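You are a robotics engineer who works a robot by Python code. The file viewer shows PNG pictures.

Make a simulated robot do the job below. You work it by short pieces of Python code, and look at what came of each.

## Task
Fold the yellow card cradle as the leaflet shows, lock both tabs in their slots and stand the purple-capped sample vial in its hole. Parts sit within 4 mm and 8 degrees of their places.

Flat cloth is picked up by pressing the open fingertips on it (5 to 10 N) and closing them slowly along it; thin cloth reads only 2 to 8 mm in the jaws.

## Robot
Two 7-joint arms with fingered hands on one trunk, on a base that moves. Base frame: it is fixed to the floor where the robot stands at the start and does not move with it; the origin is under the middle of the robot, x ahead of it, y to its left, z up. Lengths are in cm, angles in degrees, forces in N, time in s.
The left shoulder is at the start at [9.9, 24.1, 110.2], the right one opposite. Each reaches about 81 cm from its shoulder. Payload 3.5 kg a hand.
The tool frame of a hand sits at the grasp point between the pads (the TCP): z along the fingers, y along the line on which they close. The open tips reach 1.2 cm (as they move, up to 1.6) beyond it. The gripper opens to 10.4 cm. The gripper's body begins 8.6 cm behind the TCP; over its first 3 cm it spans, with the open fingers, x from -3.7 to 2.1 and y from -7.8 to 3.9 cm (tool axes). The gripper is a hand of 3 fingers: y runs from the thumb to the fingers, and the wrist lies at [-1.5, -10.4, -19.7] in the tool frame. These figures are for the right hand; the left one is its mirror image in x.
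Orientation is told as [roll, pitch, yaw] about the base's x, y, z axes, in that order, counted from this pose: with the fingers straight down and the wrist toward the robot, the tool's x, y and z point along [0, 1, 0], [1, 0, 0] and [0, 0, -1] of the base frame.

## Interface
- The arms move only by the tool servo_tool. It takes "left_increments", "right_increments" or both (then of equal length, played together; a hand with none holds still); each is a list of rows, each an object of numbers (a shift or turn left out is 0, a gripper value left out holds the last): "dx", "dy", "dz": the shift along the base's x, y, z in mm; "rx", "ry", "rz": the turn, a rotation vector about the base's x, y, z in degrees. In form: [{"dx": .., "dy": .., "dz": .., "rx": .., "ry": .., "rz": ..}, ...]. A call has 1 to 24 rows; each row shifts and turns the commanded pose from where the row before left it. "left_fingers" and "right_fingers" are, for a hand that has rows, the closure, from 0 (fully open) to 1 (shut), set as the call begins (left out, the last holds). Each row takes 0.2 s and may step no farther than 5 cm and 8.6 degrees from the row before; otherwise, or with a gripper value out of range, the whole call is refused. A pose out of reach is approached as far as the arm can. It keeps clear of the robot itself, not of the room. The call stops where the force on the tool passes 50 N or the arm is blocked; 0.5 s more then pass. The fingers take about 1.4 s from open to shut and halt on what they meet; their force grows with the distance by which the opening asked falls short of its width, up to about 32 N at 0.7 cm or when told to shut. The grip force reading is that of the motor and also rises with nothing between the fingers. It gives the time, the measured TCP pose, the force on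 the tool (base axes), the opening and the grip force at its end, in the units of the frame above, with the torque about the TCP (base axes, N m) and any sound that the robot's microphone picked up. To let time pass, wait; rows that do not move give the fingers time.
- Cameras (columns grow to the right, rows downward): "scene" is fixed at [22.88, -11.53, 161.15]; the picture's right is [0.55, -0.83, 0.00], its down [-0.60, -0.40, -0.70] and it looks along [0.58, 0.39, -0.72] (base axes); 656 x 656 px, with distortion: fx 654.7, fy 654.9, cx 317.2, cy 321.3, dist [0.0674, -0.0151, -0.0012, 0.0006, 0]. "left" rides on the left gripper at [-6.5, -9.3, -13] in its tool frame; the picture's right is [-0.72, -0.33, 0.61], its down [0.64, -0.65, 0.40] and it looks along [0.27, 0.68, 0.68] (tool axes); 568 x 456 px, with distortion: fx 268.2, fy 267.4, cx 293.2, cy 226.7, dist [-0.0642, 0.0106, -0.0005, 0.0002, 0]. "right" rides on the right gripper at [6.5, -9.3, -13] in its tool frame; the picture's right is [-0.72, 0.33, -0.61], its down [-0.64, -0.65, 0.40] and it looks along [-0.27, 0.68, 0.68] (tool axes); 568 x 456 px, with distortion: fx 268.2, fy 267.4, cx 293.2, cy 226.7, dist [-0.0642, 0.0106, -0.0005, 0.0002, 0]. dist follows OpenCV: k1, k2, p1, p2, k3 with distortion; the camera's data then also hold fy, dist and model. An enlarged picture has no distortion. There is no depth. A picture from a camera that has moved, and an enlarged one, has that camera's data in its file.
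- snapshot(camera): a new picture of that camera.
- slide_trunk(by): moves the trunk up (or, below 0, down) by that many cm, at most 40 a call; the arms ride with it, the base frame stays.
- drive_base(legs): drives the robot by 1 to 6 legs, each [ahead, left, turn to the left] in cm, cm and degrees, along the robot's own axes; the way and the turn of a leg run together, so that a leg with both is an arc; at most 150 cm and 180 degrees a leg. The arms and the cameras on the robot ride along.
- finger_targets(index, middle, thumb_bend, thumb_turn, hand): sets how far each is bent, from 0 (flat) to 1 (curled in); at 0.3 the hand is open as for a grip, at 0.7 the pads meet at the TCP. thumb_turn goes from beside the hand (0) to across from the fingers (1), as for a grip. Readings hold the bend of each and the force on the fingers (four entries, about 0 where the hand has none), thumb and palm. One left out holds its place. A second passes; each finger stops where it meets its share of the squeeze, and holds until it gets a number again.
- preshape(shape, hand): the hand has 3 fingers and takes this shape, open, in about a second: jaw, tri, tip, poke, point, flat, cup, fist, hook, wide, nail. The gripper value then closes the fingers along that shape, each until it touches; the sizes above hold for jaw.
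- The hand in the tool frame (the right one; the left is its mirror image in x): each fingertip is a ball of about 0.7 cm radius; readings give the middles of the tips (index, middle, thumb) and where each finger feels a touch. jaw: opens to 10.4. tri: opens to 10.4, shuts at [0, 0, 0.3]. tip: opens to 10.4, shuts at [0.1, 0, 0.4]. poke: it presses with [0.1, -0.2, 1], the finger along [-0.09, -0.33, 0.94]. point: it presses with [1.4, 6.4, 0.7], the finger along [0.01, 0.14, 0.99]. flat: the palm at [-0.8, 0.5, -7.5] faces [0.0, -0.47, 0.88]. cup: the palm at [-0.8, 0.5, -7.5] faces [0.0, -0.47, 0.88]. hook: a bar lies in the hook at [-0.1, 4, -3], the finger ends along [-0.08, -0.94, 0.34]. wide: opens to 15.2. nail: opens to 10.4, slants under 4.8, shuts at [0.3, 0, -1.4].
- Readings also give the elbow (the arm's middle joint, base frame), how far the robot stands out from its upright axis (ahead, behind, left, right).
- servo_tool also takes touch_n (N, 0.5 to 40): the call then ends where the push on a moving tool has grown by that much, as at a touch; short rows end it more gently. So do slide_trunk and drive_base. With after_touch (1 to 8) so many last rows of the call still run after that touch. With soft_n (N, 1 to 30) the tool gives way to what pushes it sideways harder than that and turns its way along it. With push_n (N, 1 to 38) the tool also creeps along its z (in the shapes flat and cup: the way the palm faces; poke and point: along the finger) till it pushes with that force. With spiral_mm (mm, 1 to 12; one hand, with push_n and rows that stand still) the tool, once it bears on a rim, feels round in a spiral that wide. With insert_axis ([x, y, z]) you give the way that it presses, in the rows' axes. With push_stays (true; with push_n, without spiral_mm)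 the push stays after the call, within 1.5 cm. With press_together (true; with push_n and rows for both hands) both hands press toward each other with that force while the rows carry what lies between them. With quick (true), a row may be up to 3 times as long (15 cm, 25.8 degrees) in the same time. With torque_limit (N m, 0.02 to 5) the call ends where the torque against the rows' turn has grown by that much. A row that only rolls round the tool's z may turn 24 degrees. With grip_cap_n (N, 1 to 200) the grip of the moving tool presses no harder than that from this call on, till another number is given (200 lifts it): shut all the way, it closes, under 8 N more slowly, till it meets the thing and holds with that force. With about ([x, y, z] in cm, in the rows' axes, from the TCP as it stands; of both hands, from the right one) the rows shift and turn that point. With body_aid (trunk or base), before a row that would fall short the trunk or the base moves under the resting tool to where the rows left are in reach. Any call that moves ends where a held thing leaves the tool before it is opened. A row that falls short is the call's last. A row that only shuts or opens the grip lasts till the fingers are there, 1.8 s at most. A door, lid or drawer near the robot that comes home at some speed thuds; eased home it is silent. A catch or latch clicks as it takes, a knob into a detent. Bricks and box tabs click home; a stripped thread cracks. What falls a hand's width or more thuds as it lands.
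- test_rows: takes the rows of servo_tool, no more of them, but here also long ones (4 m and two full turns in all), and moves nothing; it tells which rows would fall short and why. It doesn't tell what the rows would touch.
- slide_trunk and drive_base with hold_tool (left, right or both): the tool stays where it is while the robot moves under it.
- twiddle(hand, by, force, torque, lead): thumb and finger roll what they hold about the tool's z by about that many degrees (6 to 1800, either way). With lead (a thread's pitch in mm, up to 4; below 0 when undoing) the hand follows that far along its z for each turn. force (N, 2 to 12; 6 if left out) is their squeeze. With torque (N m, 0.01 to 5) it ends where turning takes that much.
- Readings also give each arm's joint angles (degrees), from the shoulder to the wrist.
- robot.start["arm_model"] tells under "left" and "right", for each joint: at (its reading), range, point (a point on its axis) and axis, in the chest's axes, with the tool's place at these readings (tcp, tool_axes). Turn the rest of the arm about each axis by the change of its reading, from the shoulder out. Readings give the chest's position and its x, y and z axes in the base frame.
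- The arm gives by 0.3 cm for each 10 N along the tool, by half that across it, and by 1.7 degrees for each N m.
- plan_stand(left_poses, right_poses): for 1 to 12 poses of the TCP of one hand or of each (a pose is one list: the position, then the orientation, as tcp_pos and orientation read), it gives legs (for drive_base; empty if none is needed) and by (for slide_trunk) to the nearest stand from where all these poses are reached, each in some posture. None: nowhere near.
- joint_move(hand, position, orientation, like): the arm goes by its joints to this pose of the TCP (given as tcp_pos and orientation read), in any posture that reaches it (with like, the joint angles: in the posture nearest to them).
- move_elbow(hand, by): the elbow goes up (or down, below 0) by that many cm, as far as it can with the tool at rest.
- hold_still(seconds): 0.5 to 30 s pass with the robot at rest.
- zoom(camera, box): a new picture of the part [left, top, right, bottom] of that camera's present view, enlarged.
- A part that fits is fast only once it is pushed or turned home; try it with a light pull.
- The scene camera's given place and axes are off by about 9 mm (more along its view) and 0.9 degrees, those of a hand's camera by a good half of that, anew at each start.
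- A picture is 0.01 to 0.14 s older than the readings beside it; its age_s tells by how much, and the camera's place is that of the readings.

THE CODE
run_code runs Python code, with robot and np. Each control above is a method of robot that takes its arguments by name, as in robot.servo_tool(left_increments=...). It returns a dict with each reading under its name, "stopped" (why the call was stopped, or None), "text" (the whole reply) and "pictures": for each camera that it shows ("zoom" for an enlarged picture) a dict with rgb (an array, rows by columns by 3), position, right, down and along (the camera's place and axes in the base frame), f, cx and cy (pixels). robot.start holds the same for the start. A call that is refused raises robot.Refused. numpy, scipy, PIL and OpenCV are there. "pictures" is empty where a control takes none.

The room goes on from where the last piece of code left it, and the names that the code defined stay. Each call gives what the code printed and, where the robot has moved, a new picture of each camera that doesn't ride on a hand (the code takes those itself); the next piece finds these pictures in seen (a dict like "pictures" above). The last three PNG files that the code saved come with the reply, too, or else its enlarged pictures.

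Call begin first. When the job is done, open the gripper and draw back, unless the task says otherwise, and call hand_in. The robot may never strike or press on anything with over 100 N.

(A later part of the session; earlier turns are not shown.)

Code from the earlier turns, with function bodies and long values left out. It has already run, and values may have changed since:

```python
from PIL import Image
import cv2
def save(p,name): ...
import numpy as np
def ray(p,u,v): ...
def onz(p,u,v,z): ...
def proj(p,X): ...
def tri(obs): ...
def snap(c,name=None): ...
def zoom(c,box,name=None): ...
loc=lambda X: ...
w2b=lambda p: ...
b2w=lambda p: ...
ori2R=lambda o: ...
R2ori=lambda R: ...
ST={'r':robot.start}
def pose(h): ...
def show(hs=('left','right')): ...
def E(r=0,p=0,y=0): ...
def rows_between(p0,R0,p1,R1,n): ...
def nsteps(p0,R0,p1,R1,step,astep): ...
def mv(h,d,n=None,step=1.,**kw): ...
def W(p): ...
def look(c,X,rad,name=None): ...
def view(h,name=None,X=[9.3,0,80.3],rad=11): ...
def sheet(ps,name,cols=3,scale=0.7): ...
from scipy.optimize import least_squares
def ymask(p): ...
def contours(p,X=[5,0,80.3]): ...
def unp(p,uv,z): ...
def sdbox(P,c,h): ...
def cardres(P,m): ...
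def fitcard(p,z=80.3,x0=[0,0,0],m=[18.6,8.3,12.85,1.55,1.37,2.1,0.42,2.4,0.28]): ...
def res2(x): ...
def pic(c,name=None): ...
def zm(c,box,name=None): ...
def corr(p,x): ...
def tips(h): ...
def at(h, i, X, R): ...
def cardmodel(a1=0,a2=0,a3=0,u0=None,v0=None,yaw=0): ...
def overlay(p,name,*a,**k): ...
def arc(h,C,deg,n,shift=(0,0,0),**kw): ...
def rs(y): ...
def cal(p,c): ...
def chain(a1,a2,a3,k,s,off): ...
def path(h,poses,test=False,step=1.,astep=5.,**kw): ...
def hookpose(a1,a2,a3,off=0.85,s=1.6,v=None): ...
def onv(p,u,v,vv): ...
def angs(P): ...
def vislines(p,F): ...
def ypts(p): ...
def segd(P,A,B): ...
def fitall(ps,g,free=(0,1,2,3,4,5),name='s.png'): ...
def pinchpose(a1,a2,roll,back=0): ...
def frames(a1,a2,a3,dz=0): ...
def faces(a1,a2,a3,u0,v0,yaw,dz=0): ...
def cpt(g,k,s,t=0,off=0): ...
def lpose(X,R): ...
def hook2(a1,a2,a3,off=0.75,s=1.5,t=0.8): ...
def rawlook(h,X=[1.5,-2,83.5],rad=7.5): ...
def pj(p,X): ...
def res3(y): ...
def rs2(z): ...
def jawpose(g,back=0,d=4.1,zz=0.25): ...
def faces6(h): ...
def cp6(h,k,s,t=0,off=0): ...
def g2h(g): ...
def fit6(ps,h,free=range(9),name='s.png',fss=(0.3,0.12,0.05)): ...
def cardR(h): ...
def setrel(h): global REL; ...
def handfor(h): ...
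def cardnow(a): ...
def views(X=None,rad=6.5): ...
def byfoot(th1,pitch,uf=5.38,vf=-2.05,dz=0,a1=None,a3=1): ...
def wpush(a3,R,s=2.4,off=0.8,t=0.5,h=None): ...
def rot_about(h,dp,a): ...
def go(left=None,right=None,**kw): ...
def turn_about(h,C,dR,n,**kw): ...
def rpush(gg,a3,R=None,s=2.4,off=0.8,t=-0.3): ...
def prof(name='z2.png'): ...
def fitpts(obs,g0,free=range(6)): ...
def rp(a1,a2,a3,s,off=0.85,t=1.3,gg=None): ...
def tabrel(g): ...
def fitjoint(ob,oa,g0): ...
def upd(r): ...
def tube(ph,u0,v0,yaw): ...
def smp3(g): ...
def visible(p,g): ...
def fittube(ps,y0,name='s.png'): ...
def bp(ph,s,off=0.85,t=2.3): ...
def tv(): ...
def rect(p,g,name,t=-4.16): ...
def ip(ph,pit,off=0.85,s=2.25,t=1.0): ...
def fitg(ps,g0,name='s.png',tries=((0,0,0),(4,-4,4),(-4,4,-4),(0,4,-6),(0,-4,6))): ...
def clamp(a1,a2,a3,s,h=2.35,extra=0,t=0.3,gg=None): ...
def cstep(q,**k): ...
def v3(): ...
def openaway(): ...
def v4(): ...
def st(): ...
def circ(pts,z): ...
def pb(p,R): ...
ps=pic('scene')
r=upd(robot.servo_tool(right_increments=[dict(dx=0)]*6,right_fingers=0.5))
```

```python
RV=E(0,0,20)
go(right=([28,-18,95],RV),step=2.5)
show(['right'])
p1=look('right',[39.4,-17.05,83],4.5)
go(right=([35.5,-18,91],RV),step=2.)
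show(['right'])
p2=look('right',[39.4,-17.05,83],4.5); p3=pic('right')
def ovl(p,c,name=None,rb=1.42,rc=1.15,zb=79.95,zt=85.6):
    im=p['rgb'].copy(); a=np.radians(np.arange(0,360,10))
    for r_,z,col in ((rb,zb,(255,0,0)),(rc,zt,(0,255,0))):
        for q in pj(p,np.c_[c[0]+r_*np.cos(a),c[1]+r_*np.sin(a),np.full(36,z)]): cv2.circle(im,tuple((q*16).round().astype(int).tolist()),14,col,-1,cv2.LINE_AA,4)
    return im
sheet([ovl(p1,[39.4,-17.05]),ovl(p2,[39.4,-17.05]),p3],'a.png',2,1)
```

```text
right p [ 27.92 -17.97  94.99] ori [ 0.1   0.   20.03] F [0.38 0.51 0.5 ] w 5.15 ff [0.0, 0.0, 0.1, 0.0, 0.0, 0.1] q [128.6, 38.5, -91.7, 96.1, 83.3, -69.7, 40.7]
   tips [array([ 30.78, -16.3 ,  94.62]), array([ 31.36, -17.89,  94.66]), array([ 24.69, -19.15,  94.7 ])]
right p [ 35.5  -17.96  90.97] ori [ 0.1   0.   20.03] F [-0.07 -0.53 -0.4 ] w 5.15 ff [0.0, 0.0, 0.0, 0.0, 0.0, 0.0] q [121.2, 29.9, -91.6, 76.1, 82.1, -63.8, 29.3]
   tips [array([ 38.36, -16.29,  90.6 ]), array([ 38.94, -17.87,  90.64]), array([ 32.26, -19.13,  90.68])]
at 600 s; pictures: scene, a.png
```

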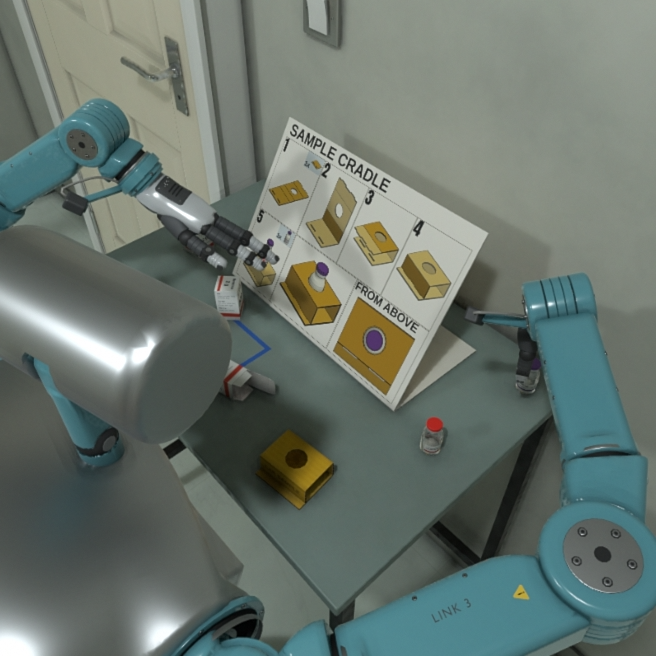

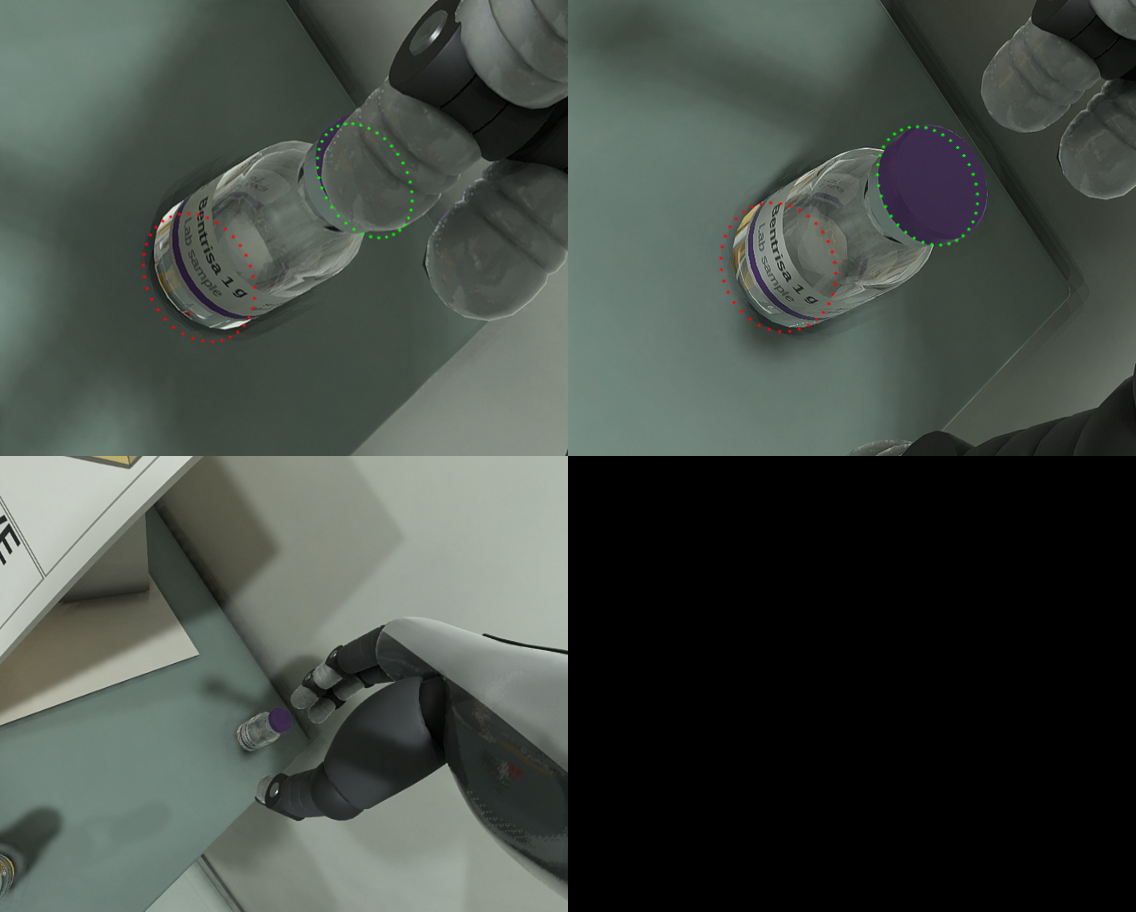

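```python
def capmask(p):
    im=cv2.GaussianBlur(p['rgb'].astype(np.float32),(0,0),1.2); m=((np.minimum(im[...,2],im[...,0]*1.3)-im[...,1])>0.18*im[...,1]+2).astype(np.uint8)
    m=cv2.morphologyEx(m,cv2.MORPH_OPEN,np.ones((21,21),np.uint8))
    cs,_=cv2.findContours(m,cv2.RETR_EXTERNAL,cv2.CHAIN_APPROX_NONE); c=max(cs,key=cv2.contourArea); return c[:,0].astype(float)
A36=np.radians(np.arange(0,360,6)); DIRS=np.c_[np.cos(A36),np.sin(A36)]
def cyl(c,r_,z): return np.c_[c[0]+r_*DIRS[:,0],c[1]+r_*DIRS[:,1],np.full(len(DIRS),z)]
def capres(p,C,x,hc):
    q=pj(p,np.r_[cyl(x,x[3],x[2]-0.05),cyl(x,x[3],x[2]-hc)]); return (q@DIRS.T).max(0)-(C@DIRS.T).max(0)
go(right=([39.0,-17.5,90],RV),step=2.)
p4=look('right',[39.6,-17.0,83],4.0)
C2,C4=capmask(p2),capmask(p4)
for hc in (0.3,0.4,0.5):
    s=least_squares(lambda x:np.r_[capres(p2,C2,x,hc),capres(p4,C4,x,hc)],[39.5,-17,85.6,1.15]); print(hc,s.x,np.sqrt(np.mean(s.fun**2)))
print(circ.__name__)
pv=p2; print('bottom',circ([(166,245),(170,275),(184,305),(207,324),(232,327),(172,222)],80.05))
Image.fromarray(cv2.resize(p4['rgb'],None,fx=2,fy=2,interpolation=cv2.INTER_CUBIC)).save('a.png')
```

```text
0.3 [ 39.59 -17.14  85.72   1.14] 1.898634964907858
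0.4 [ 39.58 -17.14  85.77   1.12] 1.5969402895491407
0.5 [ 39.58 -17.14  85.82   1.1 ] 1.5171355880654582
circ
bottom [ 39.72 -17.18   1.5 ]
at 601 s; pictures: scene, a.png
```

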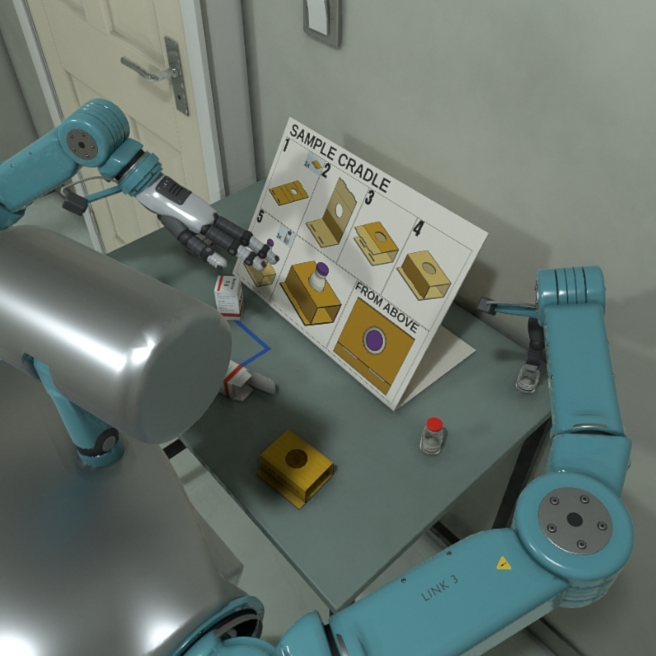

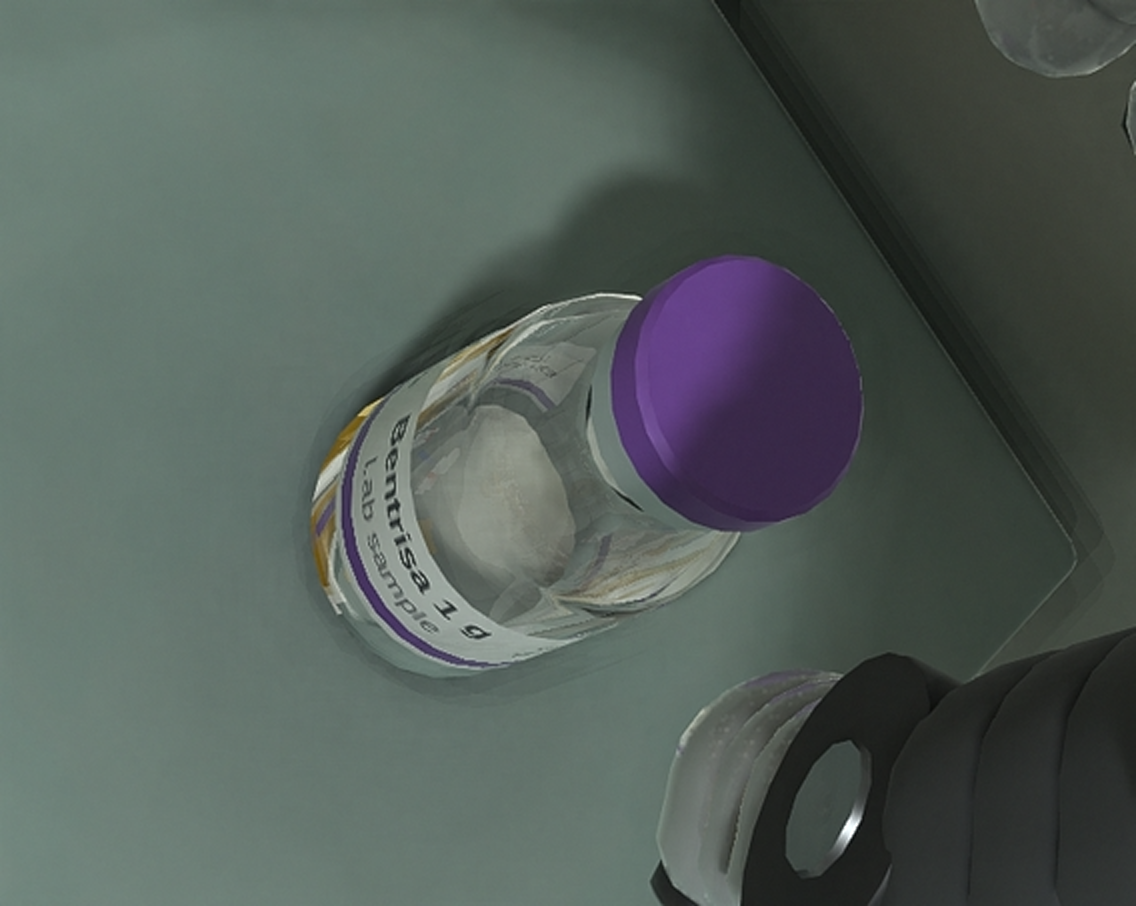

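```python
VC=np.array([39.6,-17.15,85.55]); OFF=np.array([-0.2,0.03,0])
PG=VC-RV@OFF
go(right=(PG+[0,0,3],RV),step=1.)
r=upd(robot.servo_tool(right_increments=[dict(dx=0)]*4,right_fingers=0.58))
go(right=(PG,RV),step=0.6,touch_n=4)
show(['right']); print(ST['r']['right_fingertips'])
p5=look('right',[39.6,-17.15,84.3],4.5); p6=look('scene',[39.6,-17.15,84.3],6)
sheet([ovl(p5,VC,rc=1.1,zt=85.8),p6],'a.png',2,1)
```

```text
right p [ 39.6  -17.11  85.46] ori [ 0.2   0.1  20.13] F [ 0.05 -0.19 -0.5 ] w 4.38 ff [0.0, 0.0, 0.0, 0.0, 0.1, 0.1] q [114.4, 22.7, -92.6, 62.1, 81.5, -57.2, 22.8]
   tips [array([ 42.04, -15.56,  85.04]), array([ 42.71, -17.21,  85.19]), array([ 36.76, -18.16,  85.18])]
[[0.62, 2.83, 0.42], [-1.16, 2.89, 0.26], [-0.01, -3.02, 0.29]]
at 605 s; pictures: scene, a.png
```

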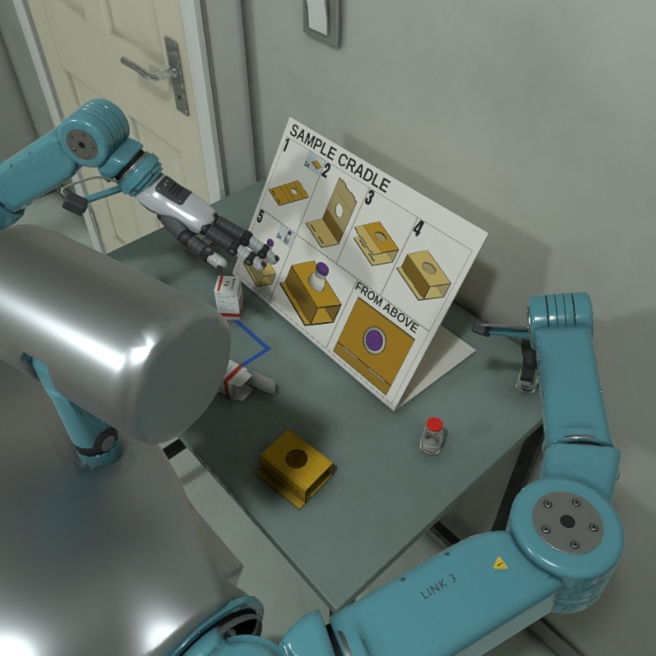

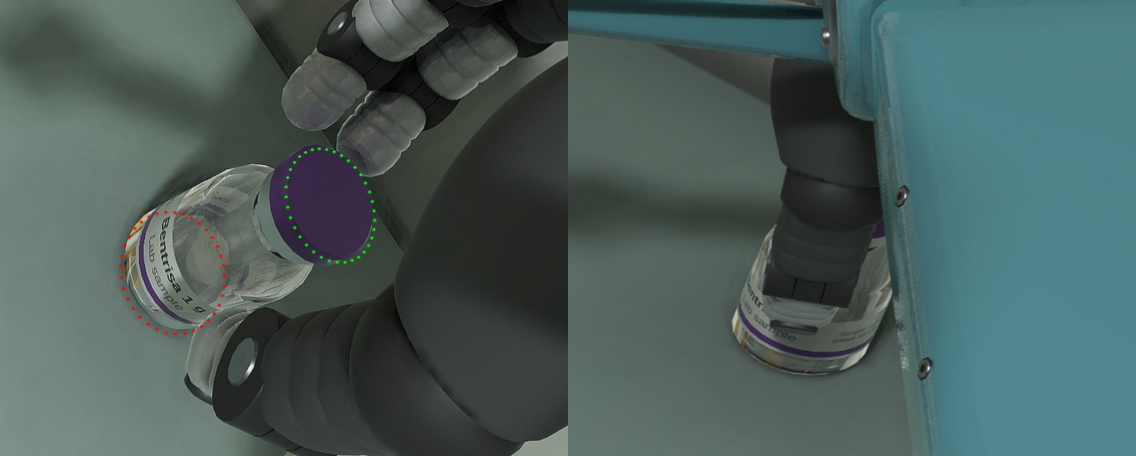

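```python
r=upd(robot.servo_tool(right_increments=[dict(dx=0)]*5,right_fingers=0.7,grip_cap_n=7))
show(['right'])
r=upd(robot.servo_tool(right_increments=[dict(dx=0)]*10,right_fingers=1.0,grip_cap_n=7))
show(['right']); print(r['right_fingertips'],r.get('right_touch'),r['right_grip_force'])
p5=look('right',[39.6,-17.15,84.3],4.5); p6=look('scene',[39.6,-17.15,84.3],6)
sheet([ovl(p5,VC,rc=1.1,zt=85.8),p6],'a.png',2,1)
```

```text
right p [ 39.59 -17.1   85.5 ] ori [ 0.3   0.1  20.13] F [ 0.39 -0.31  0.2 ] w 3.17 ff [0.0, 0.0, 0.0, 0.0, 0.1, 0.0] q [114.4, 22.7, -92.6, 62.1, 81.5, -57.2, 22.8]
   tips [array([ 41.48, -15.8 ,  85.1 ]), array([ 42.1 , -17.33,  85.06]), array([ 37.44, -17.89,  85.21])]
right p [ 39.59 -17.1   85.49] ori [ 0.3   0.1  20.13] F [ 0.53 -0.07  0.3 ] w 1.33 ff [4.0, 2.4, 0.0, 0.2, 6.1, 0.1] q [114.4, 22.7, -92.6, 62.1, 81.5, -57.2, 22.8]
   tips [array([ 40.39, -16.18,  85.11]), array([ 41.07, -17.73,  85.04]), array([ 38.08, -17.66,  85.23])]
[[0.59, 1.07, 0.38], [-1.1, 1.17, 0.44], [0.0, -1.61, 0.26]] [[0.31, 0.66, 0.32], [-0.82, 0.67, 0.33], [-0.12, -1.09, 0.07]] 6.6
at 609 s; pictures: scene, a.png
```

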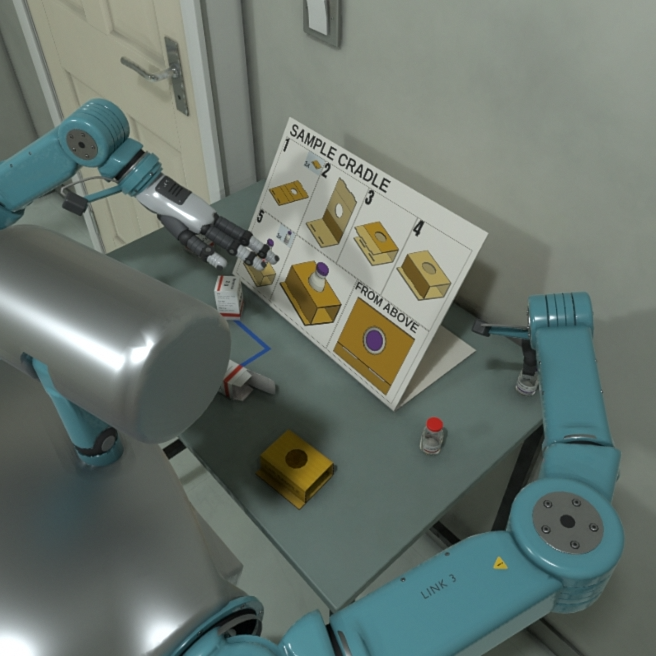

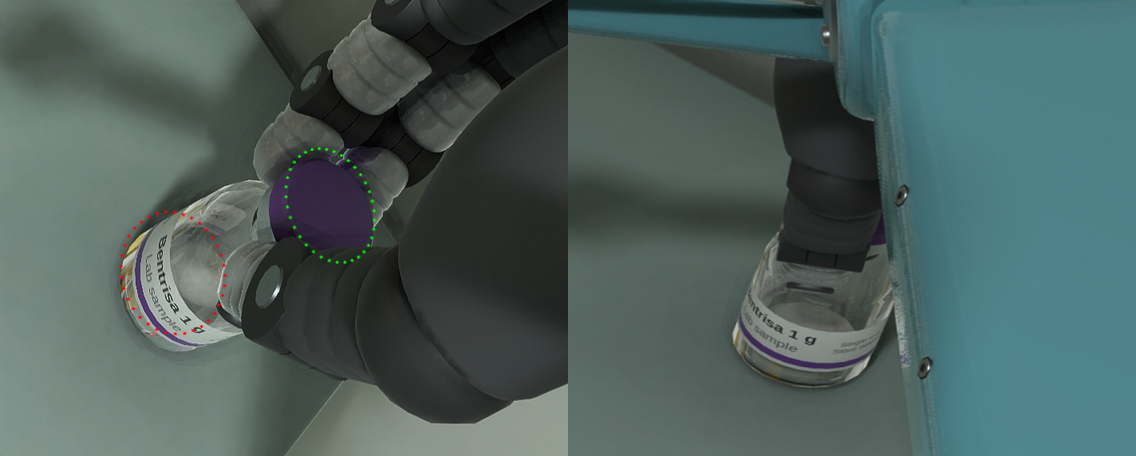

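```python
mv('right',[0,0,1.5],step=0.4)
show(['right']); r=ST['r']; print(r['right_fingertips'],r.get('right_touch'),r['right_grip_force'])
p5=look('right',pose('right')[0]+[0,0,-1.5],4.5); p6=look('scene',pose('right')[0]+[0,0,-1.5],6)
sheet([p5,p6],'a.png',2,1)
```

```text
right p [ 39.52 -16.85  87.03] ori [ 0.3   0.1  20.13] F [1.33 0.04 0.1 ] w 1.22 ff [3.8, 2.7, 0.1, 0.1, 6.4, 0.0] q [115.7, 22.3, -91.7, 61.4, 82.2, -58.9, 22.2]
   tips [array([ 40.32, -15.92,  86.65]), array([ 40.99, -17.47,  86.58]), array([ 38.  , -17.4 ,  86.77])]
[[0.59, 1.07, 0.38], [-1.1, 1.17, 0.44], [0.0, -1.61, 0.26]] [[0.25, 0.7, 0.35], [-0.87, 0.66, 0.31], [-0.08, -0.99, 0.17]] 7.2
at 610 s; pictures: scene, a.png
```

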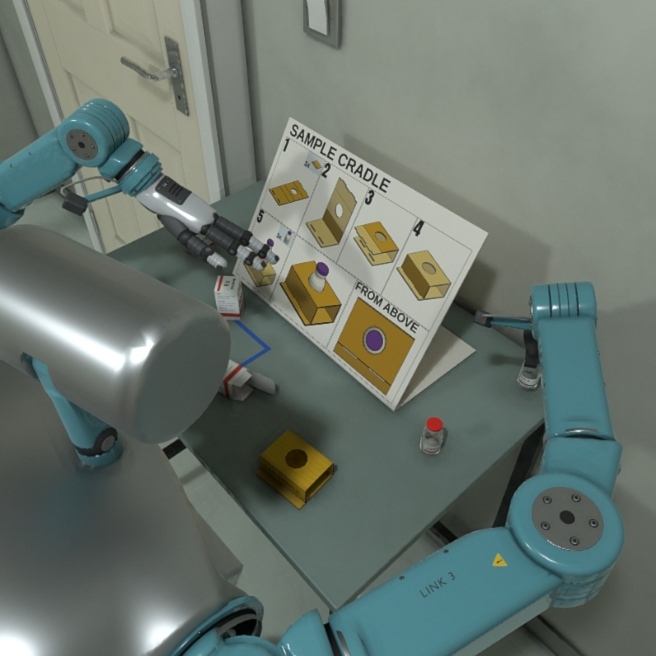

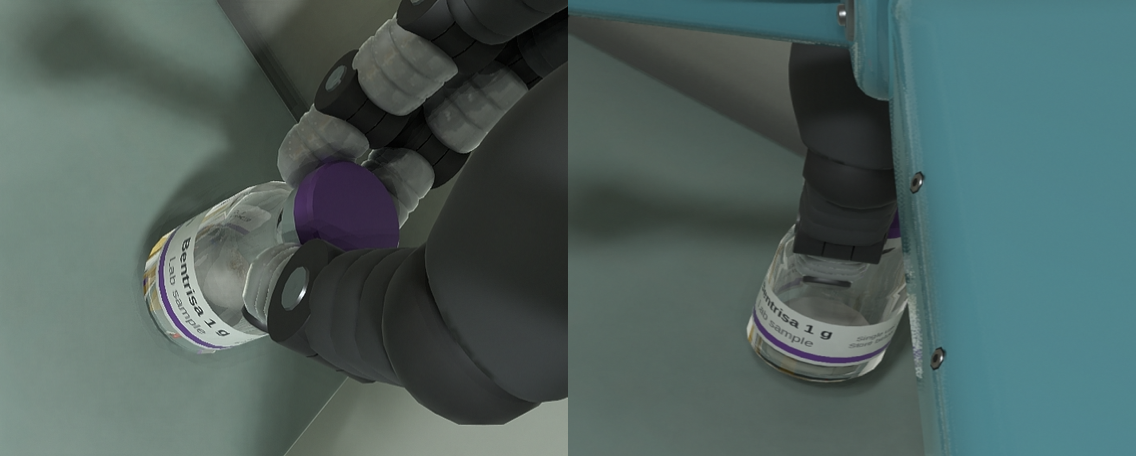

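```python
print(path('right',[([38,-17,93],RV),([30,-17,96],RV),([16,-14,96],RV)],test=True)[:200])
r=path('right',[([38,-17,93],RV),([30,-17,96],RV),([16,-14,96],RV)],step=1.5)
show(['right']); print(r['right_fingertips'],r.get('right_touch'),r['right_grip_force'])
if not r['stopped'] and r['right_width']>0.9:
    r=upd(robot.drive_base(legs=[[-6,0,0]])); show(['right'])
    r=upd(robot.slide_trunk(by=12,hold_tool='both')); show()
    print('\n'.join(r['text'].split('\n')[-7:]))
p5=look('right',pose('right')[0]+[0,0,-1.5],4.5); p6=look('scene',pose('right')[0]+[0,0,-1.5],6)
sheet([p5,p6],'a.png',2,1)
```

```text
every row is in reach
right fingertips at the last pose, as now bent (base frame): [[73.4, 6.9, 95.5], [73.7, 5.2, 95.6], [70.8, 6.0, 95.7]]
right p [ 15.96 -14.14  95.98] ori [-0.2   0.1  20.03] F [ 0.15 -0.58 -0.8 ] w 1.16 ff [4.2, 3.5, 0.1, 0.0, 6.8, 0.1] q [133.5, 40.9, -88.0, 121.7, 82.7, -78.3, 63.8]
   tips [array([ 16.76, -13.22,  95.6 ]), array([ 17.43, -14.77,  95.54]), array([ 14.45, -14.69,  95.72])]
[[0.59, 1.07, 0.38], [-1.1, 1.17, 0.44], [0.0, -1.61, 0.26]] [[0.29, 0.66, 0.36], [-0.8, 0.77, 0.39], [-0.08, -0.99, 0.16]] 6.7
right p [  9.93 -14.13  95.96] ori [-0.1   0.2  20.03] F [ 0.18 -0.68  0.2 ] w 1.33 ff [4.0, 3.0, 0.1, 0.0, 6.6, 0.0] q [133.5, 40.9, -88.0, 121.5, 82.8, -78.3, 63.8]
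   tips [array([ 10.73, -13.21,  95.58]), array([ 11.41, -14.76,  95.52]), array([  8.46, -14.59,  95.79])]
left p [ 2.21 19.74 99.83] ori [  0.    -8.   -59.87] F [ 0.12  0.34 -0.1 ] w 0.01 ff [0.0, 0.0, 0.1, 0.0, 0.1, 0.1] q [73.5, 78.8, -51.3, 124.5, 105.2, -59.3, -17.6]
   tips [array([  5.85,  11.09, 103.71]), array([  8.13,  11.4 , 103.19]), array([  1.21,  13.5 , 105.28])]
right p [ 10.03 -14.12  95.73] ori [-0.2   0.3  20.13] F [ 0.08 -0.29 -0.3 ] w 1.31 ff [3.5, 3.2, 0.0, 0.0, 6.2, 0.0] q [113.1, 39.4, -100.7, 118.0, 63.7, -65.3, 66.5]
   tips [array([ 10.83, -13.2 ,  95.34]), array([ 11.43, -14.81,  95.43]), array([  8.5 , -14.59,  95.49])]
right_joint angles: [113.1, 39.4, -100.7, 118.0, 63.7, -65.3, 66.5]
right_elbow: [41.17, -18.07, 118.34]
trunk travel left (down, up): [-23.5, 52.0]
robot x, y, heading: [19.38, 30.0, -14.7]
stands out: [56.9, 24.0, 60.2, 47.5]
chest position: [25.91, 28.41, 114.05]
chest axes: [[0.9497, -0.2523, -0.1856], [0.2568, 0.9665, 0.0], [0.1794, -0.0477, 0.9826]]
at 619 s; pictures: scene, a.png
```

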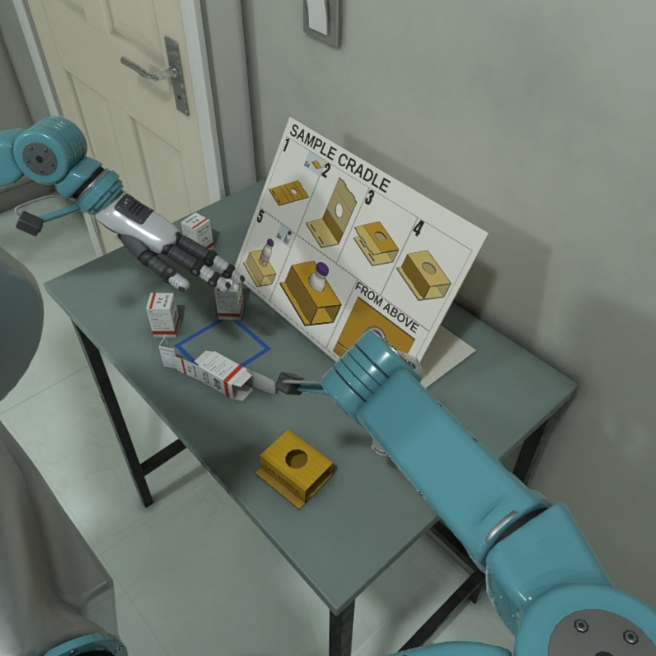

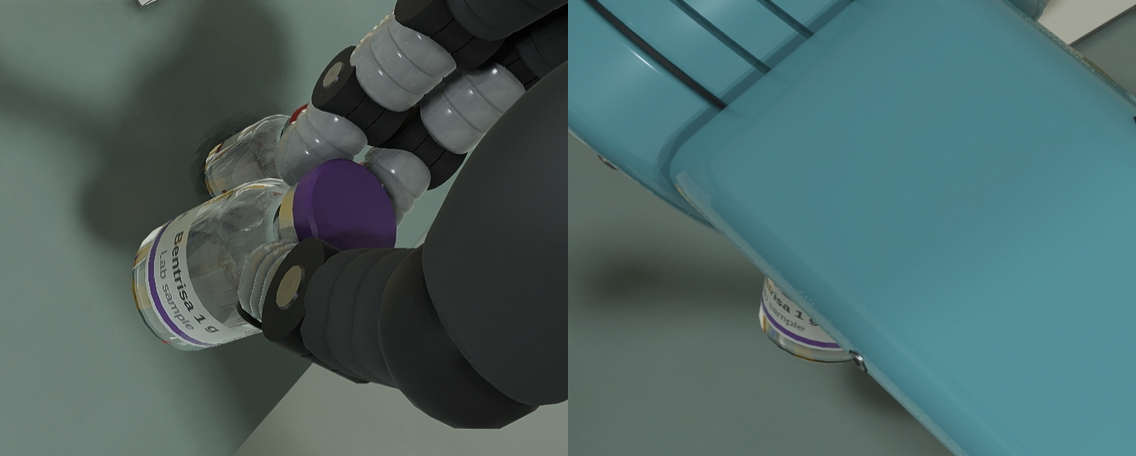

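```python
def lcam(p,R): return np.array(p)+R@np.array([-6.5,-9.3,-13]), R@np.array([0.27,0.68,0.68])
for p_,R_ in [((3,11,88),E(0,-22,-72)),((4,12,90),E(0,-25,-70)),((2,12,89),E(0,-20,-65))]:
    c,a_=lcam(p_,R_); d=np.array([3.6,-4.5,85])-c; print(c,a_,d/np.linalg.norm(d),np.linalg.norm(d),go(left=(p_,R_),test=True)[:150])
RP=E(0,0,70)
print(go(right=([3.6,-4.5,93],RP),test=True)[:200])
r=upd(robot.preshape(shape='fist',hand='left'))
go(right=([3.6,-4.5,93],RP),step=1.2,astep=4)
show(); r=ST['r']; print(r['right_fingertips'],r.get('right_touch'),r['right_grip_force'])
```

```text
[-7.35 21.82 96.57] [ 0.53 -0.76 -0.38] [ 0.36 -0.86 -0.38] 30.76887669399457 every row is in reach
left fingertips at the last pose, as now bent (base frame): [[65.5, 25.8, 94.0], [67.7, 24.9, 93.7], [62.4, 30.2, 94.5]]
[-6.87 22.86 97.85] [ 0.56 -0.76 -0.33] [ 0.33 -0.86 -0.4 ] 31.989814628248133 every row is in reach
left fingertips at the last pose, as now bent (base frame): [[67.0, 26.8, 96.4], [69.2, 25.9, 96.2], [63.7, 31.2, 96.6]]
[-9.46 21.2  98.04] [ 0.61 -0.68 -0.41] [ 0.41 -0.81 -0.41] 31.641967124271087 every row is in reach
left fingertips at the last pose, as now bent (base frame): [[65.8, 26.8, 94.7], [68.1, 26.1, 94.4], [62.2, 30.8, 95.3]]
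every row is in reach
right fingertips at the last pose, as now bent (base frame): [[63.0, 19.9, 92.8], [64.4, 18.9, 92.8], [61.9, 17.4, 93.0]]
left p [ 2.13 19.77 99.91] ori [  0.1   -8.   -59.87] F [ 0.2  -0.36 -0.5 ] w 0.01 ff [0.0, 0.1, 0.1, 0.1, 0.0, 0.1] q [73.9, 78.9, -51.0, 124.6, 105.4, -59.7, -17.3]
   tips [array([  1.07,  20.63, 105.57]), array([  2.12,  21.47, 105.48]), array([  1.26,  17.47, 102.21])]
right p [ 3.56 -4.41 93.07] ori [ 0.    0.   69.73] F [ 0.65  0.27 -0.4 ] w 1.25 ff [3.3, 3.6, 0.1, 0.0, 6.6, 0.0] q [108.7, 31.0, -100.4, 113.3, 84.2, -45.5, 15.9]
   tips [array([ 3.38, -3.21, 92.69]), array([ 4.94, -3.7 , 92.72]), array([ 3.05, -5.82, 92.78])]
[[0.59, 1.07, 0.38], [-1.05, 1.15, 0.35], [-0.01, -1.5, 0.29]] [[0.27, 0.66, 0.29], [-0.75, 0.84, 0.35], [-0.1, -0.93, 0.2]] 7.4
at 623 s; pictures: scene
```

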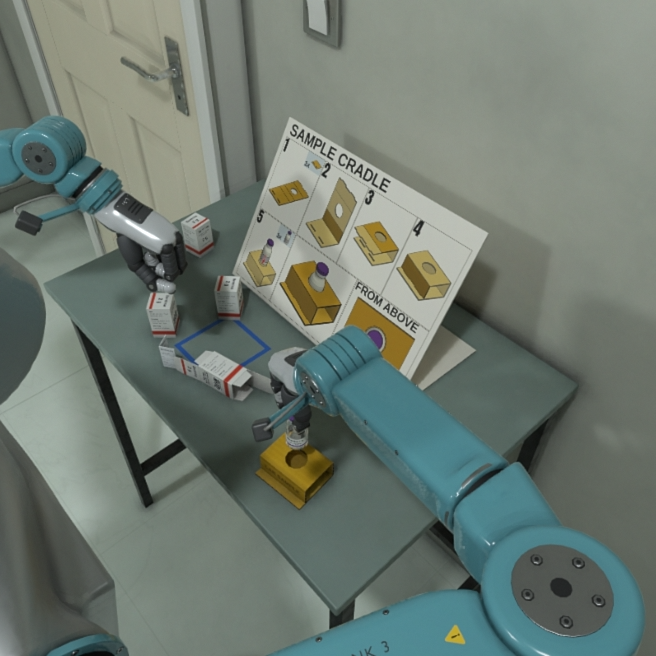

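```python
go(left=([5,11,88.5],E(0,-22,-72)),step=2.)
go(right=([3.6,-4.5,91],RP),step=0.8)
show()
def v3(z=85.5,rad=4.2): return [look('right',[3.6,-4.5,z],rad),look('left',[3.6,-4.5,z],rad),look('scene',[3.6,-4.5,z],rad+1)]
V3=v3(86.5)
for p,n in zip(V3,'abc'): Image.fromarray(cv2.resize(p['rgb'],None,fx=1.6,fy=1.6,interpolation=cv2.INTER_CUBIC)).save(n+'.png')
```

```text
left p [ 5.07 11.05 88.47] ori [  0.2  -21.8  -72.07] F [-0.16 -0.56  1.3 ] w 0.01 ff [0.1, 0.0, 0.0, 0.0, 0.0, 0.1] q [57.0, 63.8, -58.3, 114.3, 106.8, -39.5, -44.3]
   tips [array([ 3.81, 13.36, 93.66]), array([ 5.02, 13.93, 93.53]), array([ 3.56,  9.55, 91.07])]
right p [ 3.63 -4.51 90.86] ori [ 0.1   0.2  70.23] F [-0.46 -0.22 -0.9 ] w 1.18 ff [3.5, 3.4, 0.1, 0.1, 6.7, 0.1] q [105.6, 30.7, -101.9, 112.6, 80.9, -43.6, 15.7]
   tips [array([ 3.43, -3.3 , 90.48]), array([ 5.  , -3.78, 90.5 ]), array([ 3.13, -5.93, 90.58])]
at 626 s; pictures: scene, a.png, b.png, c.png
```

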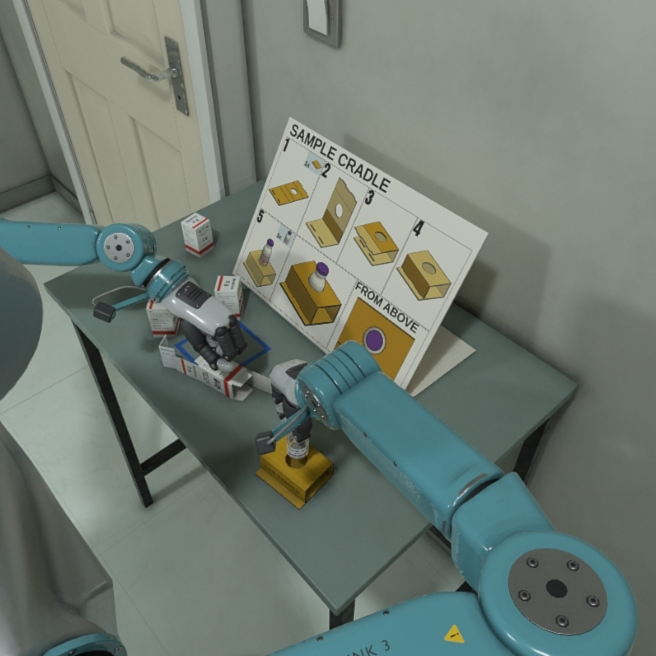

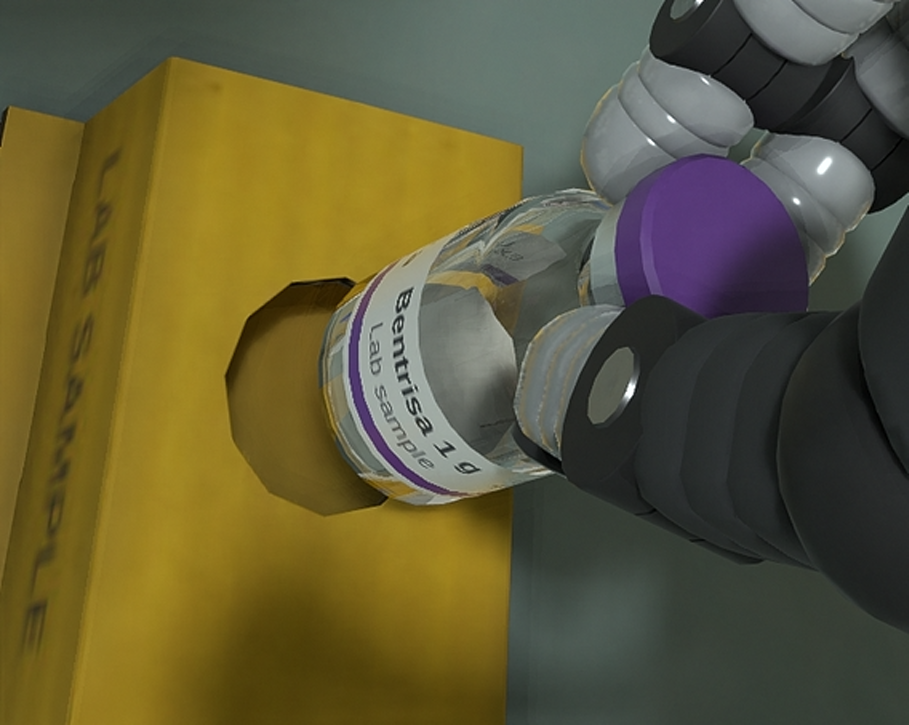

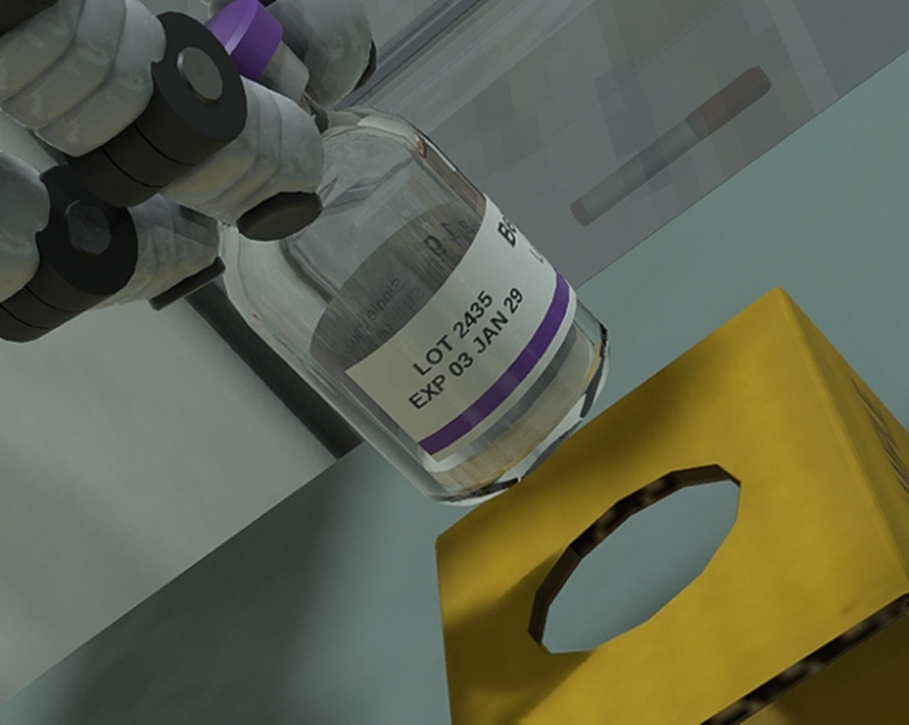

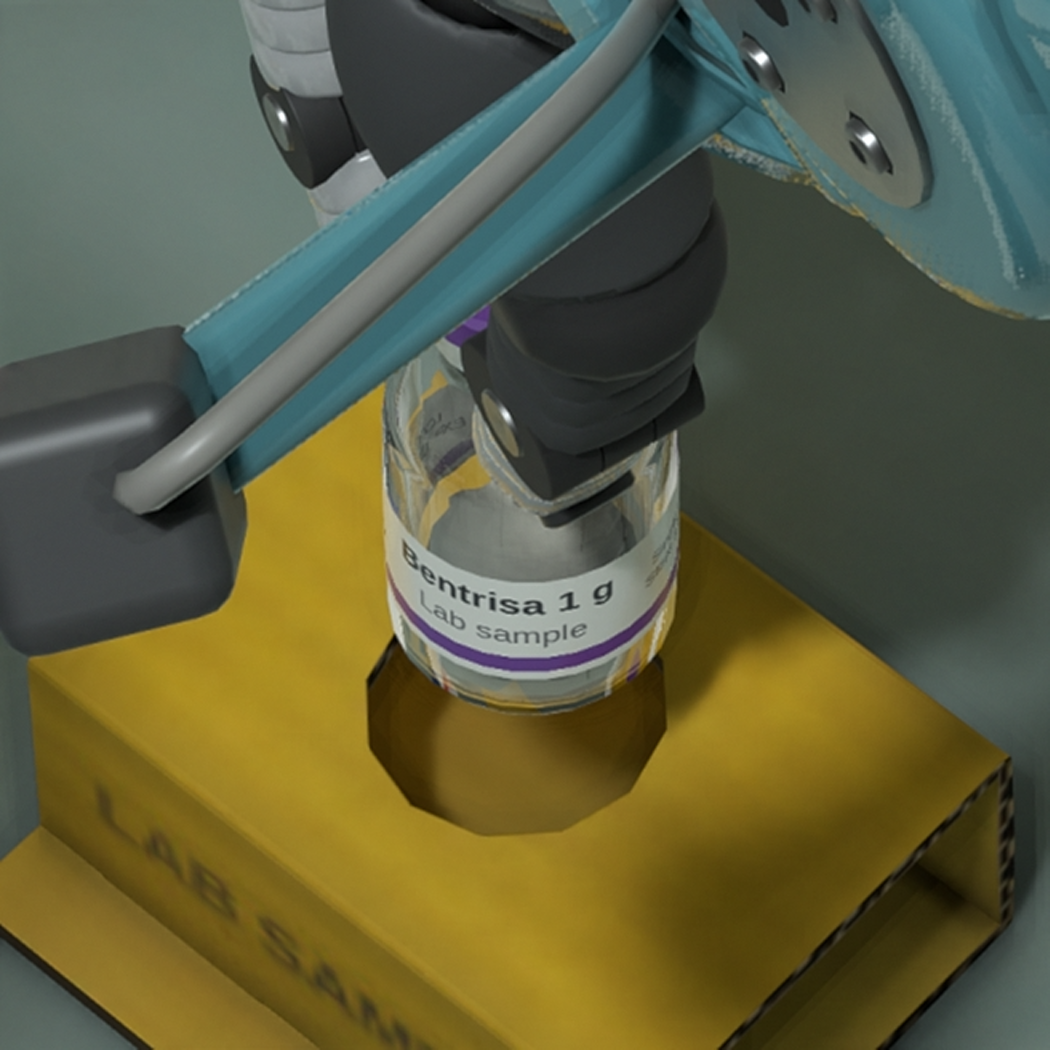

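```python
def holefit(p,pts,z=83.3):
    P=np.array([onz(p,u/1.6,v/1.6,z) for u,v in pts])[:,:2]
    s=least_squares(lambda x:np.linalg.norm(P-x[:2],axis=1)-x[2],np.r_[P.mean(0),1.5]); return s.x,np.round(s.fun,2)
H=[holefit(V3[0],[(345,277),(293,282),(246,318),(225,376),(232,440),(268,493),(325,515),(381,506)]),
   holefit(V3[1],[(552,653),(588,651),(738,520),(740,484),(720,465),(675,470),(618,501),(568,545),(535,600),(528,632)]),
   holefit(V3[2],[(366,683),(369,747),(409,803),(480,835),(562,831),(632,789),(666,728),(662,660)])]
for h in H: print(h)
def stripe(p):
    im=cv2.GaussianBlur(p['rgb'].astype(np.float32),(0,0),0.8); m=((np.minimum(im[...,2],im[...,0]*1.3)-im[...,1])>0.3*im[...,1]+3).astype(np.uint8)
    n,lab,stt,cen=cv2.connectedComponentsWithStats(m); out=[]
    for i in range(1,n):
        a=stt[i,4]; w,h=stt[i,2],stt[i,3]
        if a>250 and a/(w*w+h*h)<0.16: out.append(np.argwhere(lab==i)[:,::-1])
    return np.concatenate(out).astype(float)
SP=[stripe(p) for p in V3]; print([len(s) for s in SP])
sil=[[(383,267),(420,247),(470,222),(500,488),(545,477)],[(250,325),(300,373),(360,430),(420,487),(440,152),(486,198),(560,274),(600,318)],[(382,440),(383,490),(386,560),(389,600),(680,450),(680,520),(677,580)]]
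def raysP(p,pts): 
    W_=np.array([ray(p,u,v)[1] for u,v in pts]); return ray(p,0,0)[0],W_
def vialfit(V,SP,sil,sh,x0):
    RS=[raysP(p,s[::4]) for p,s in zip(V,SP)]; RL_=[raysP(p,np.array(s)/1.6) if len(s) else None for p,s in zip(V,sil)]
    def f(x):
        a=np.array([x[3],x[4],1]); a/=np.linalg.norm(a); out=[]
        for i in range(len(V)):
            S=x[:3]+sh[i]
            o,W_=RS[i]; 
            d=o-S; dp=d-a*(d@a); Wp=W_-np.outer(W_@a,a); A_=(Wp**2).sum(1); B_=Wp@dp; disc=B_**2-A_*(dp@dp-x[5]**2)
            t=(-B_-np.sqrt(np.maximum(disc,0)))/A_; out.append((d@a+t*(W_@a))*3/np.sqrt(len(t)))
            if RL_[i] is not None:
                o,W_=RL_[i]; n=np.cross(W_,a); n/=np.linalg.norm(n,axis=1)[:,None]; out.append(np.abs(n@(o-S))-x[5])
        return np.concatenate(out)
    s=least_squares(f,x0); return s
H0=np.array([3.58,-4.49]); sh=[np.r_[h[0][:2]-H0,0] for h in H]
s=vialfit(V3,SP,sil,sh,[3.6,-4.5,86,0,0,1.43]); print(np.round(s.x,3),np.degrees(s.x[3:5]),s.cost)
def vovl(p,x,sh,hb=0.85):
    im=p['rgb'].copy(); a=np.array([x[3],x[4],1]); a/=np.linalg.norm(a); e1=np.cross([0,1,0],a); e1/=np.linalg.norm(e1); e2=np.cross(a,e1)
    for h,r_,col in((0,x[5],(0,255,0)),(-hb,x[5],(255,0,0)),(2.4,x[5],(0,255,255)),(5.85-hb,1.1,(255,255,0))):
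        for q in pj(p,x[:3]+sh+a*h+r_*(np.outer(DIRS[:,0],e1)+np.outer(DIRS[:,1],e2))): cv2.circle(im,tuple((q*16).round().astype(int).tolist()),14,col,-1,cv2.LINE_AA,4)
    return im
sheet([vovl(p,s.x,h) for p,h in zip(V3,sh)],'s.png',2,1.2)
```

```text
(array([ 3.6 , -4.3 ,  1.58]), array([ 0.  , -0.01,  0.  , -0.01,  0.  ,  0.01, -0.02,  0.01]))
(array([ 3.34, -3.99,  1.55]), array([-0.03, -0.  ,  0.05, -0.01, -0.02, -0.02, -0.  ,  0.04, -0.01,
        0.01]))
(array([ 3.48, -4.38,  1.56]), array([-0.  ,  0.  ,  0.  ,  0.  ,  0.  , -0.01, -0.01,  0.01]))
[726, 1357, 1076]
[ 3.58 -4.85 86.52  0.05  0.04  1.44] [2.72 2.52] 0.05438124843564922
at 626 s; pictures: s.png
```

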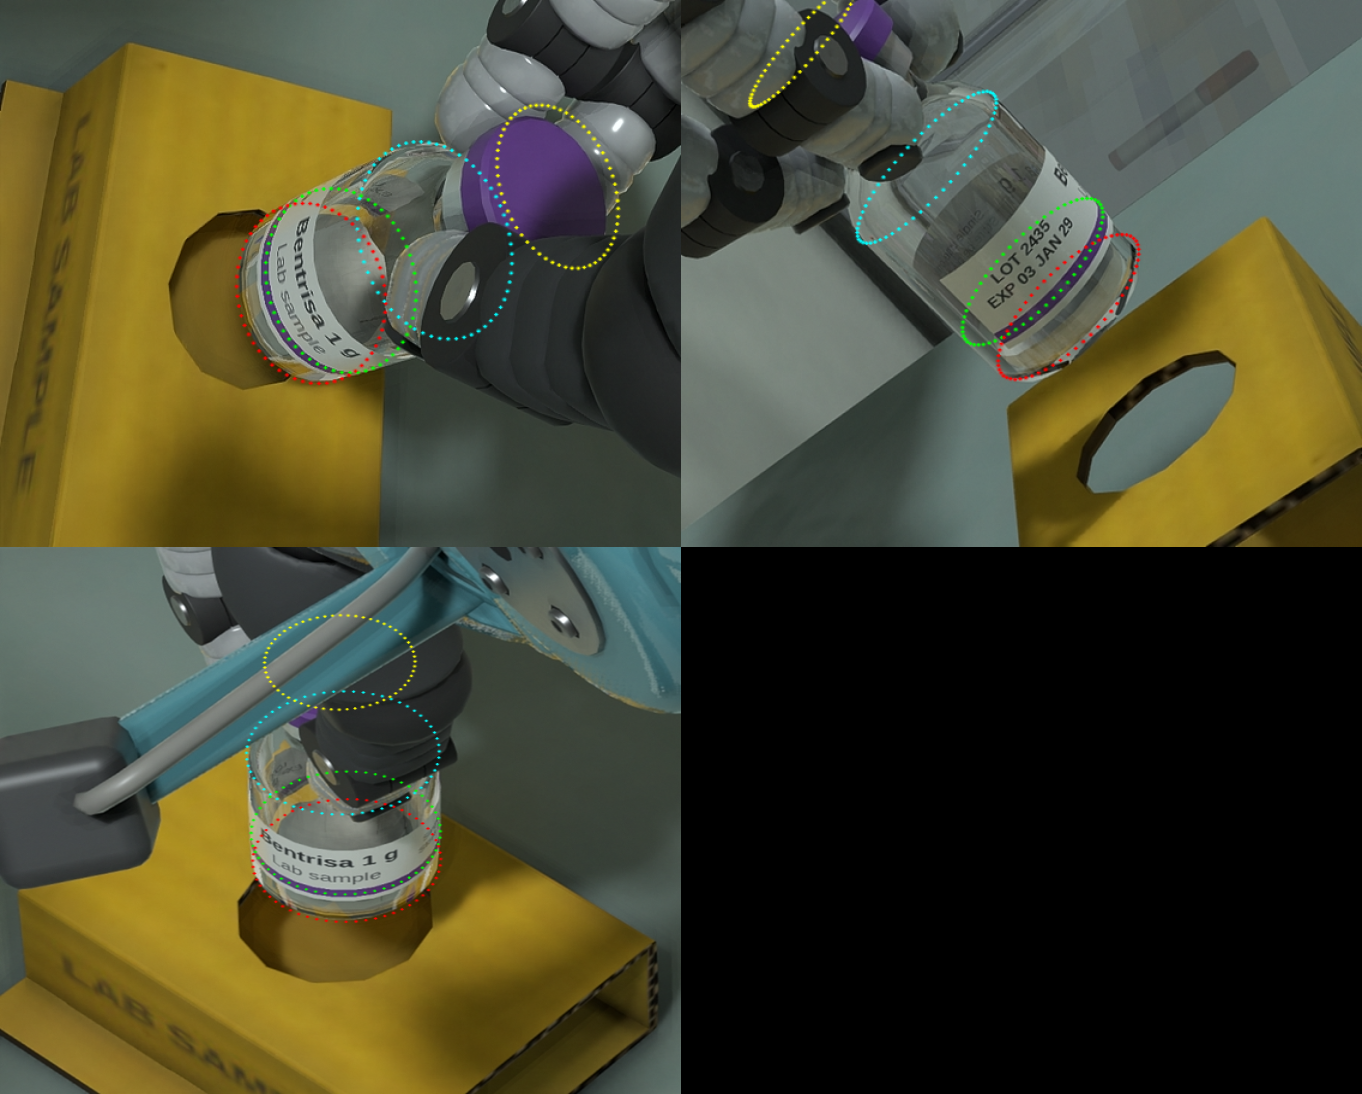

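```python
def axes(x):
    a=np.array([x[3],x[4],1]); a/=np.linalg.norm(a); e1=np.cross([0,1,0],a); e1/=np.linalg.norm(e1); return a,e1,np.cross(a,e1)
def ring(x,sh,h,r_):
    a,e1,e2=axes(x); return x[:3]+sh+a*h+r_*(np.outer(DIRS[:,0],e1)+np.outer(DIRS[:,1],e2))
def hulld(q,pts): return ((pts@DIRS.T)-(q@DIRS.T).max(0)).max(1)
def vialfit2(V,SP,sil,caps,sh,x0):
    RS=[raysP(p,s[::4]) for p,s in zip(V,SP)]; RL_=[raysP(p,np.array(s)/1.6) if len(s) else None for p,s in zip(V,sil)]
    def f(x):
        a=axes(x)[0]; out=[]
        for i in range(len(V)):
            S=x[:3]+sh[i]; o,W_=RS[i]
            d=o-S; dp=d-a*(d@a); Wp=W_-np.outer(W_@a,a); A_=(Wp**2).sum(1); B_=Wp@dp; disc=B_**2-A_*(dp@dp-x[5]**2)
            t=(-B_-np.sqrt(np.maximum(disc,0)))/A_; out.append((d@a+t*(W_@a))*3/np.sqrt(len(t)))
            if RL_[i] is not None:
                o,W_=RL_[i]; n=np.cross(W_,a); n/=np.linalg.norm(n,axis=1)[:,None]; out.append(np.abs(n@(o-S))-x[5])
            if len(caps[i]):
                q=pj(V[i],np.r_[ring(x,sh[i],x[6]-0.05,1.1),ring(x,sh[i],x[6]-0.5,1.1)]); out.append(hulld(q,np.array(caps[i])/1.6)*np.linalg.norm(o-S)/V[i]['f'])
        return np.concatenate(out)
    return least_squares(f,x0)
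caps=[[(616,245),(622,205),(650,175),(700,154),(745,167),(783,210),(805,260),(807,305),(622,290)],[(262,4),(280,26)],[]]
s=vialfit2(V3,SP,sil,caps,sh,np.r_[s.x,4.7]); print([round(v,3) for v in s.x],np.degrees(s.x[3:5]),s.cost)
def vovl(p,x,sh,hb=1.05):
    im=p['rgb'].copy()
    for h,r_,col in((0,x[5],(0,255,0)),(x[6]-5.87,x[5]-0.1,(255,0,0)),(2.4,x[5],(0,255,255)),(x[6],1.1,(255,255,0))):
        for q in pj(p,ring(x,sh,h,r_)): cv2.circle(im,tuple((q*16).round().astype(int).tolist()),14,col,-1,cv2.LINE_AA,4)
    return im
sheet([vovl(p,s.x,h) for p,h in zip(V3,sh)],'s.png',2,1.2)
```

```text
[np.float64(3.588), np.float64(-4.831), np.float64(86.508), np.float64(0.044), np.float64(0.023), np.float64(1.436), np.float64(4.812)] [2.54 1.31] 0.05805844901227268
at 626 s; pictures: s.png
```

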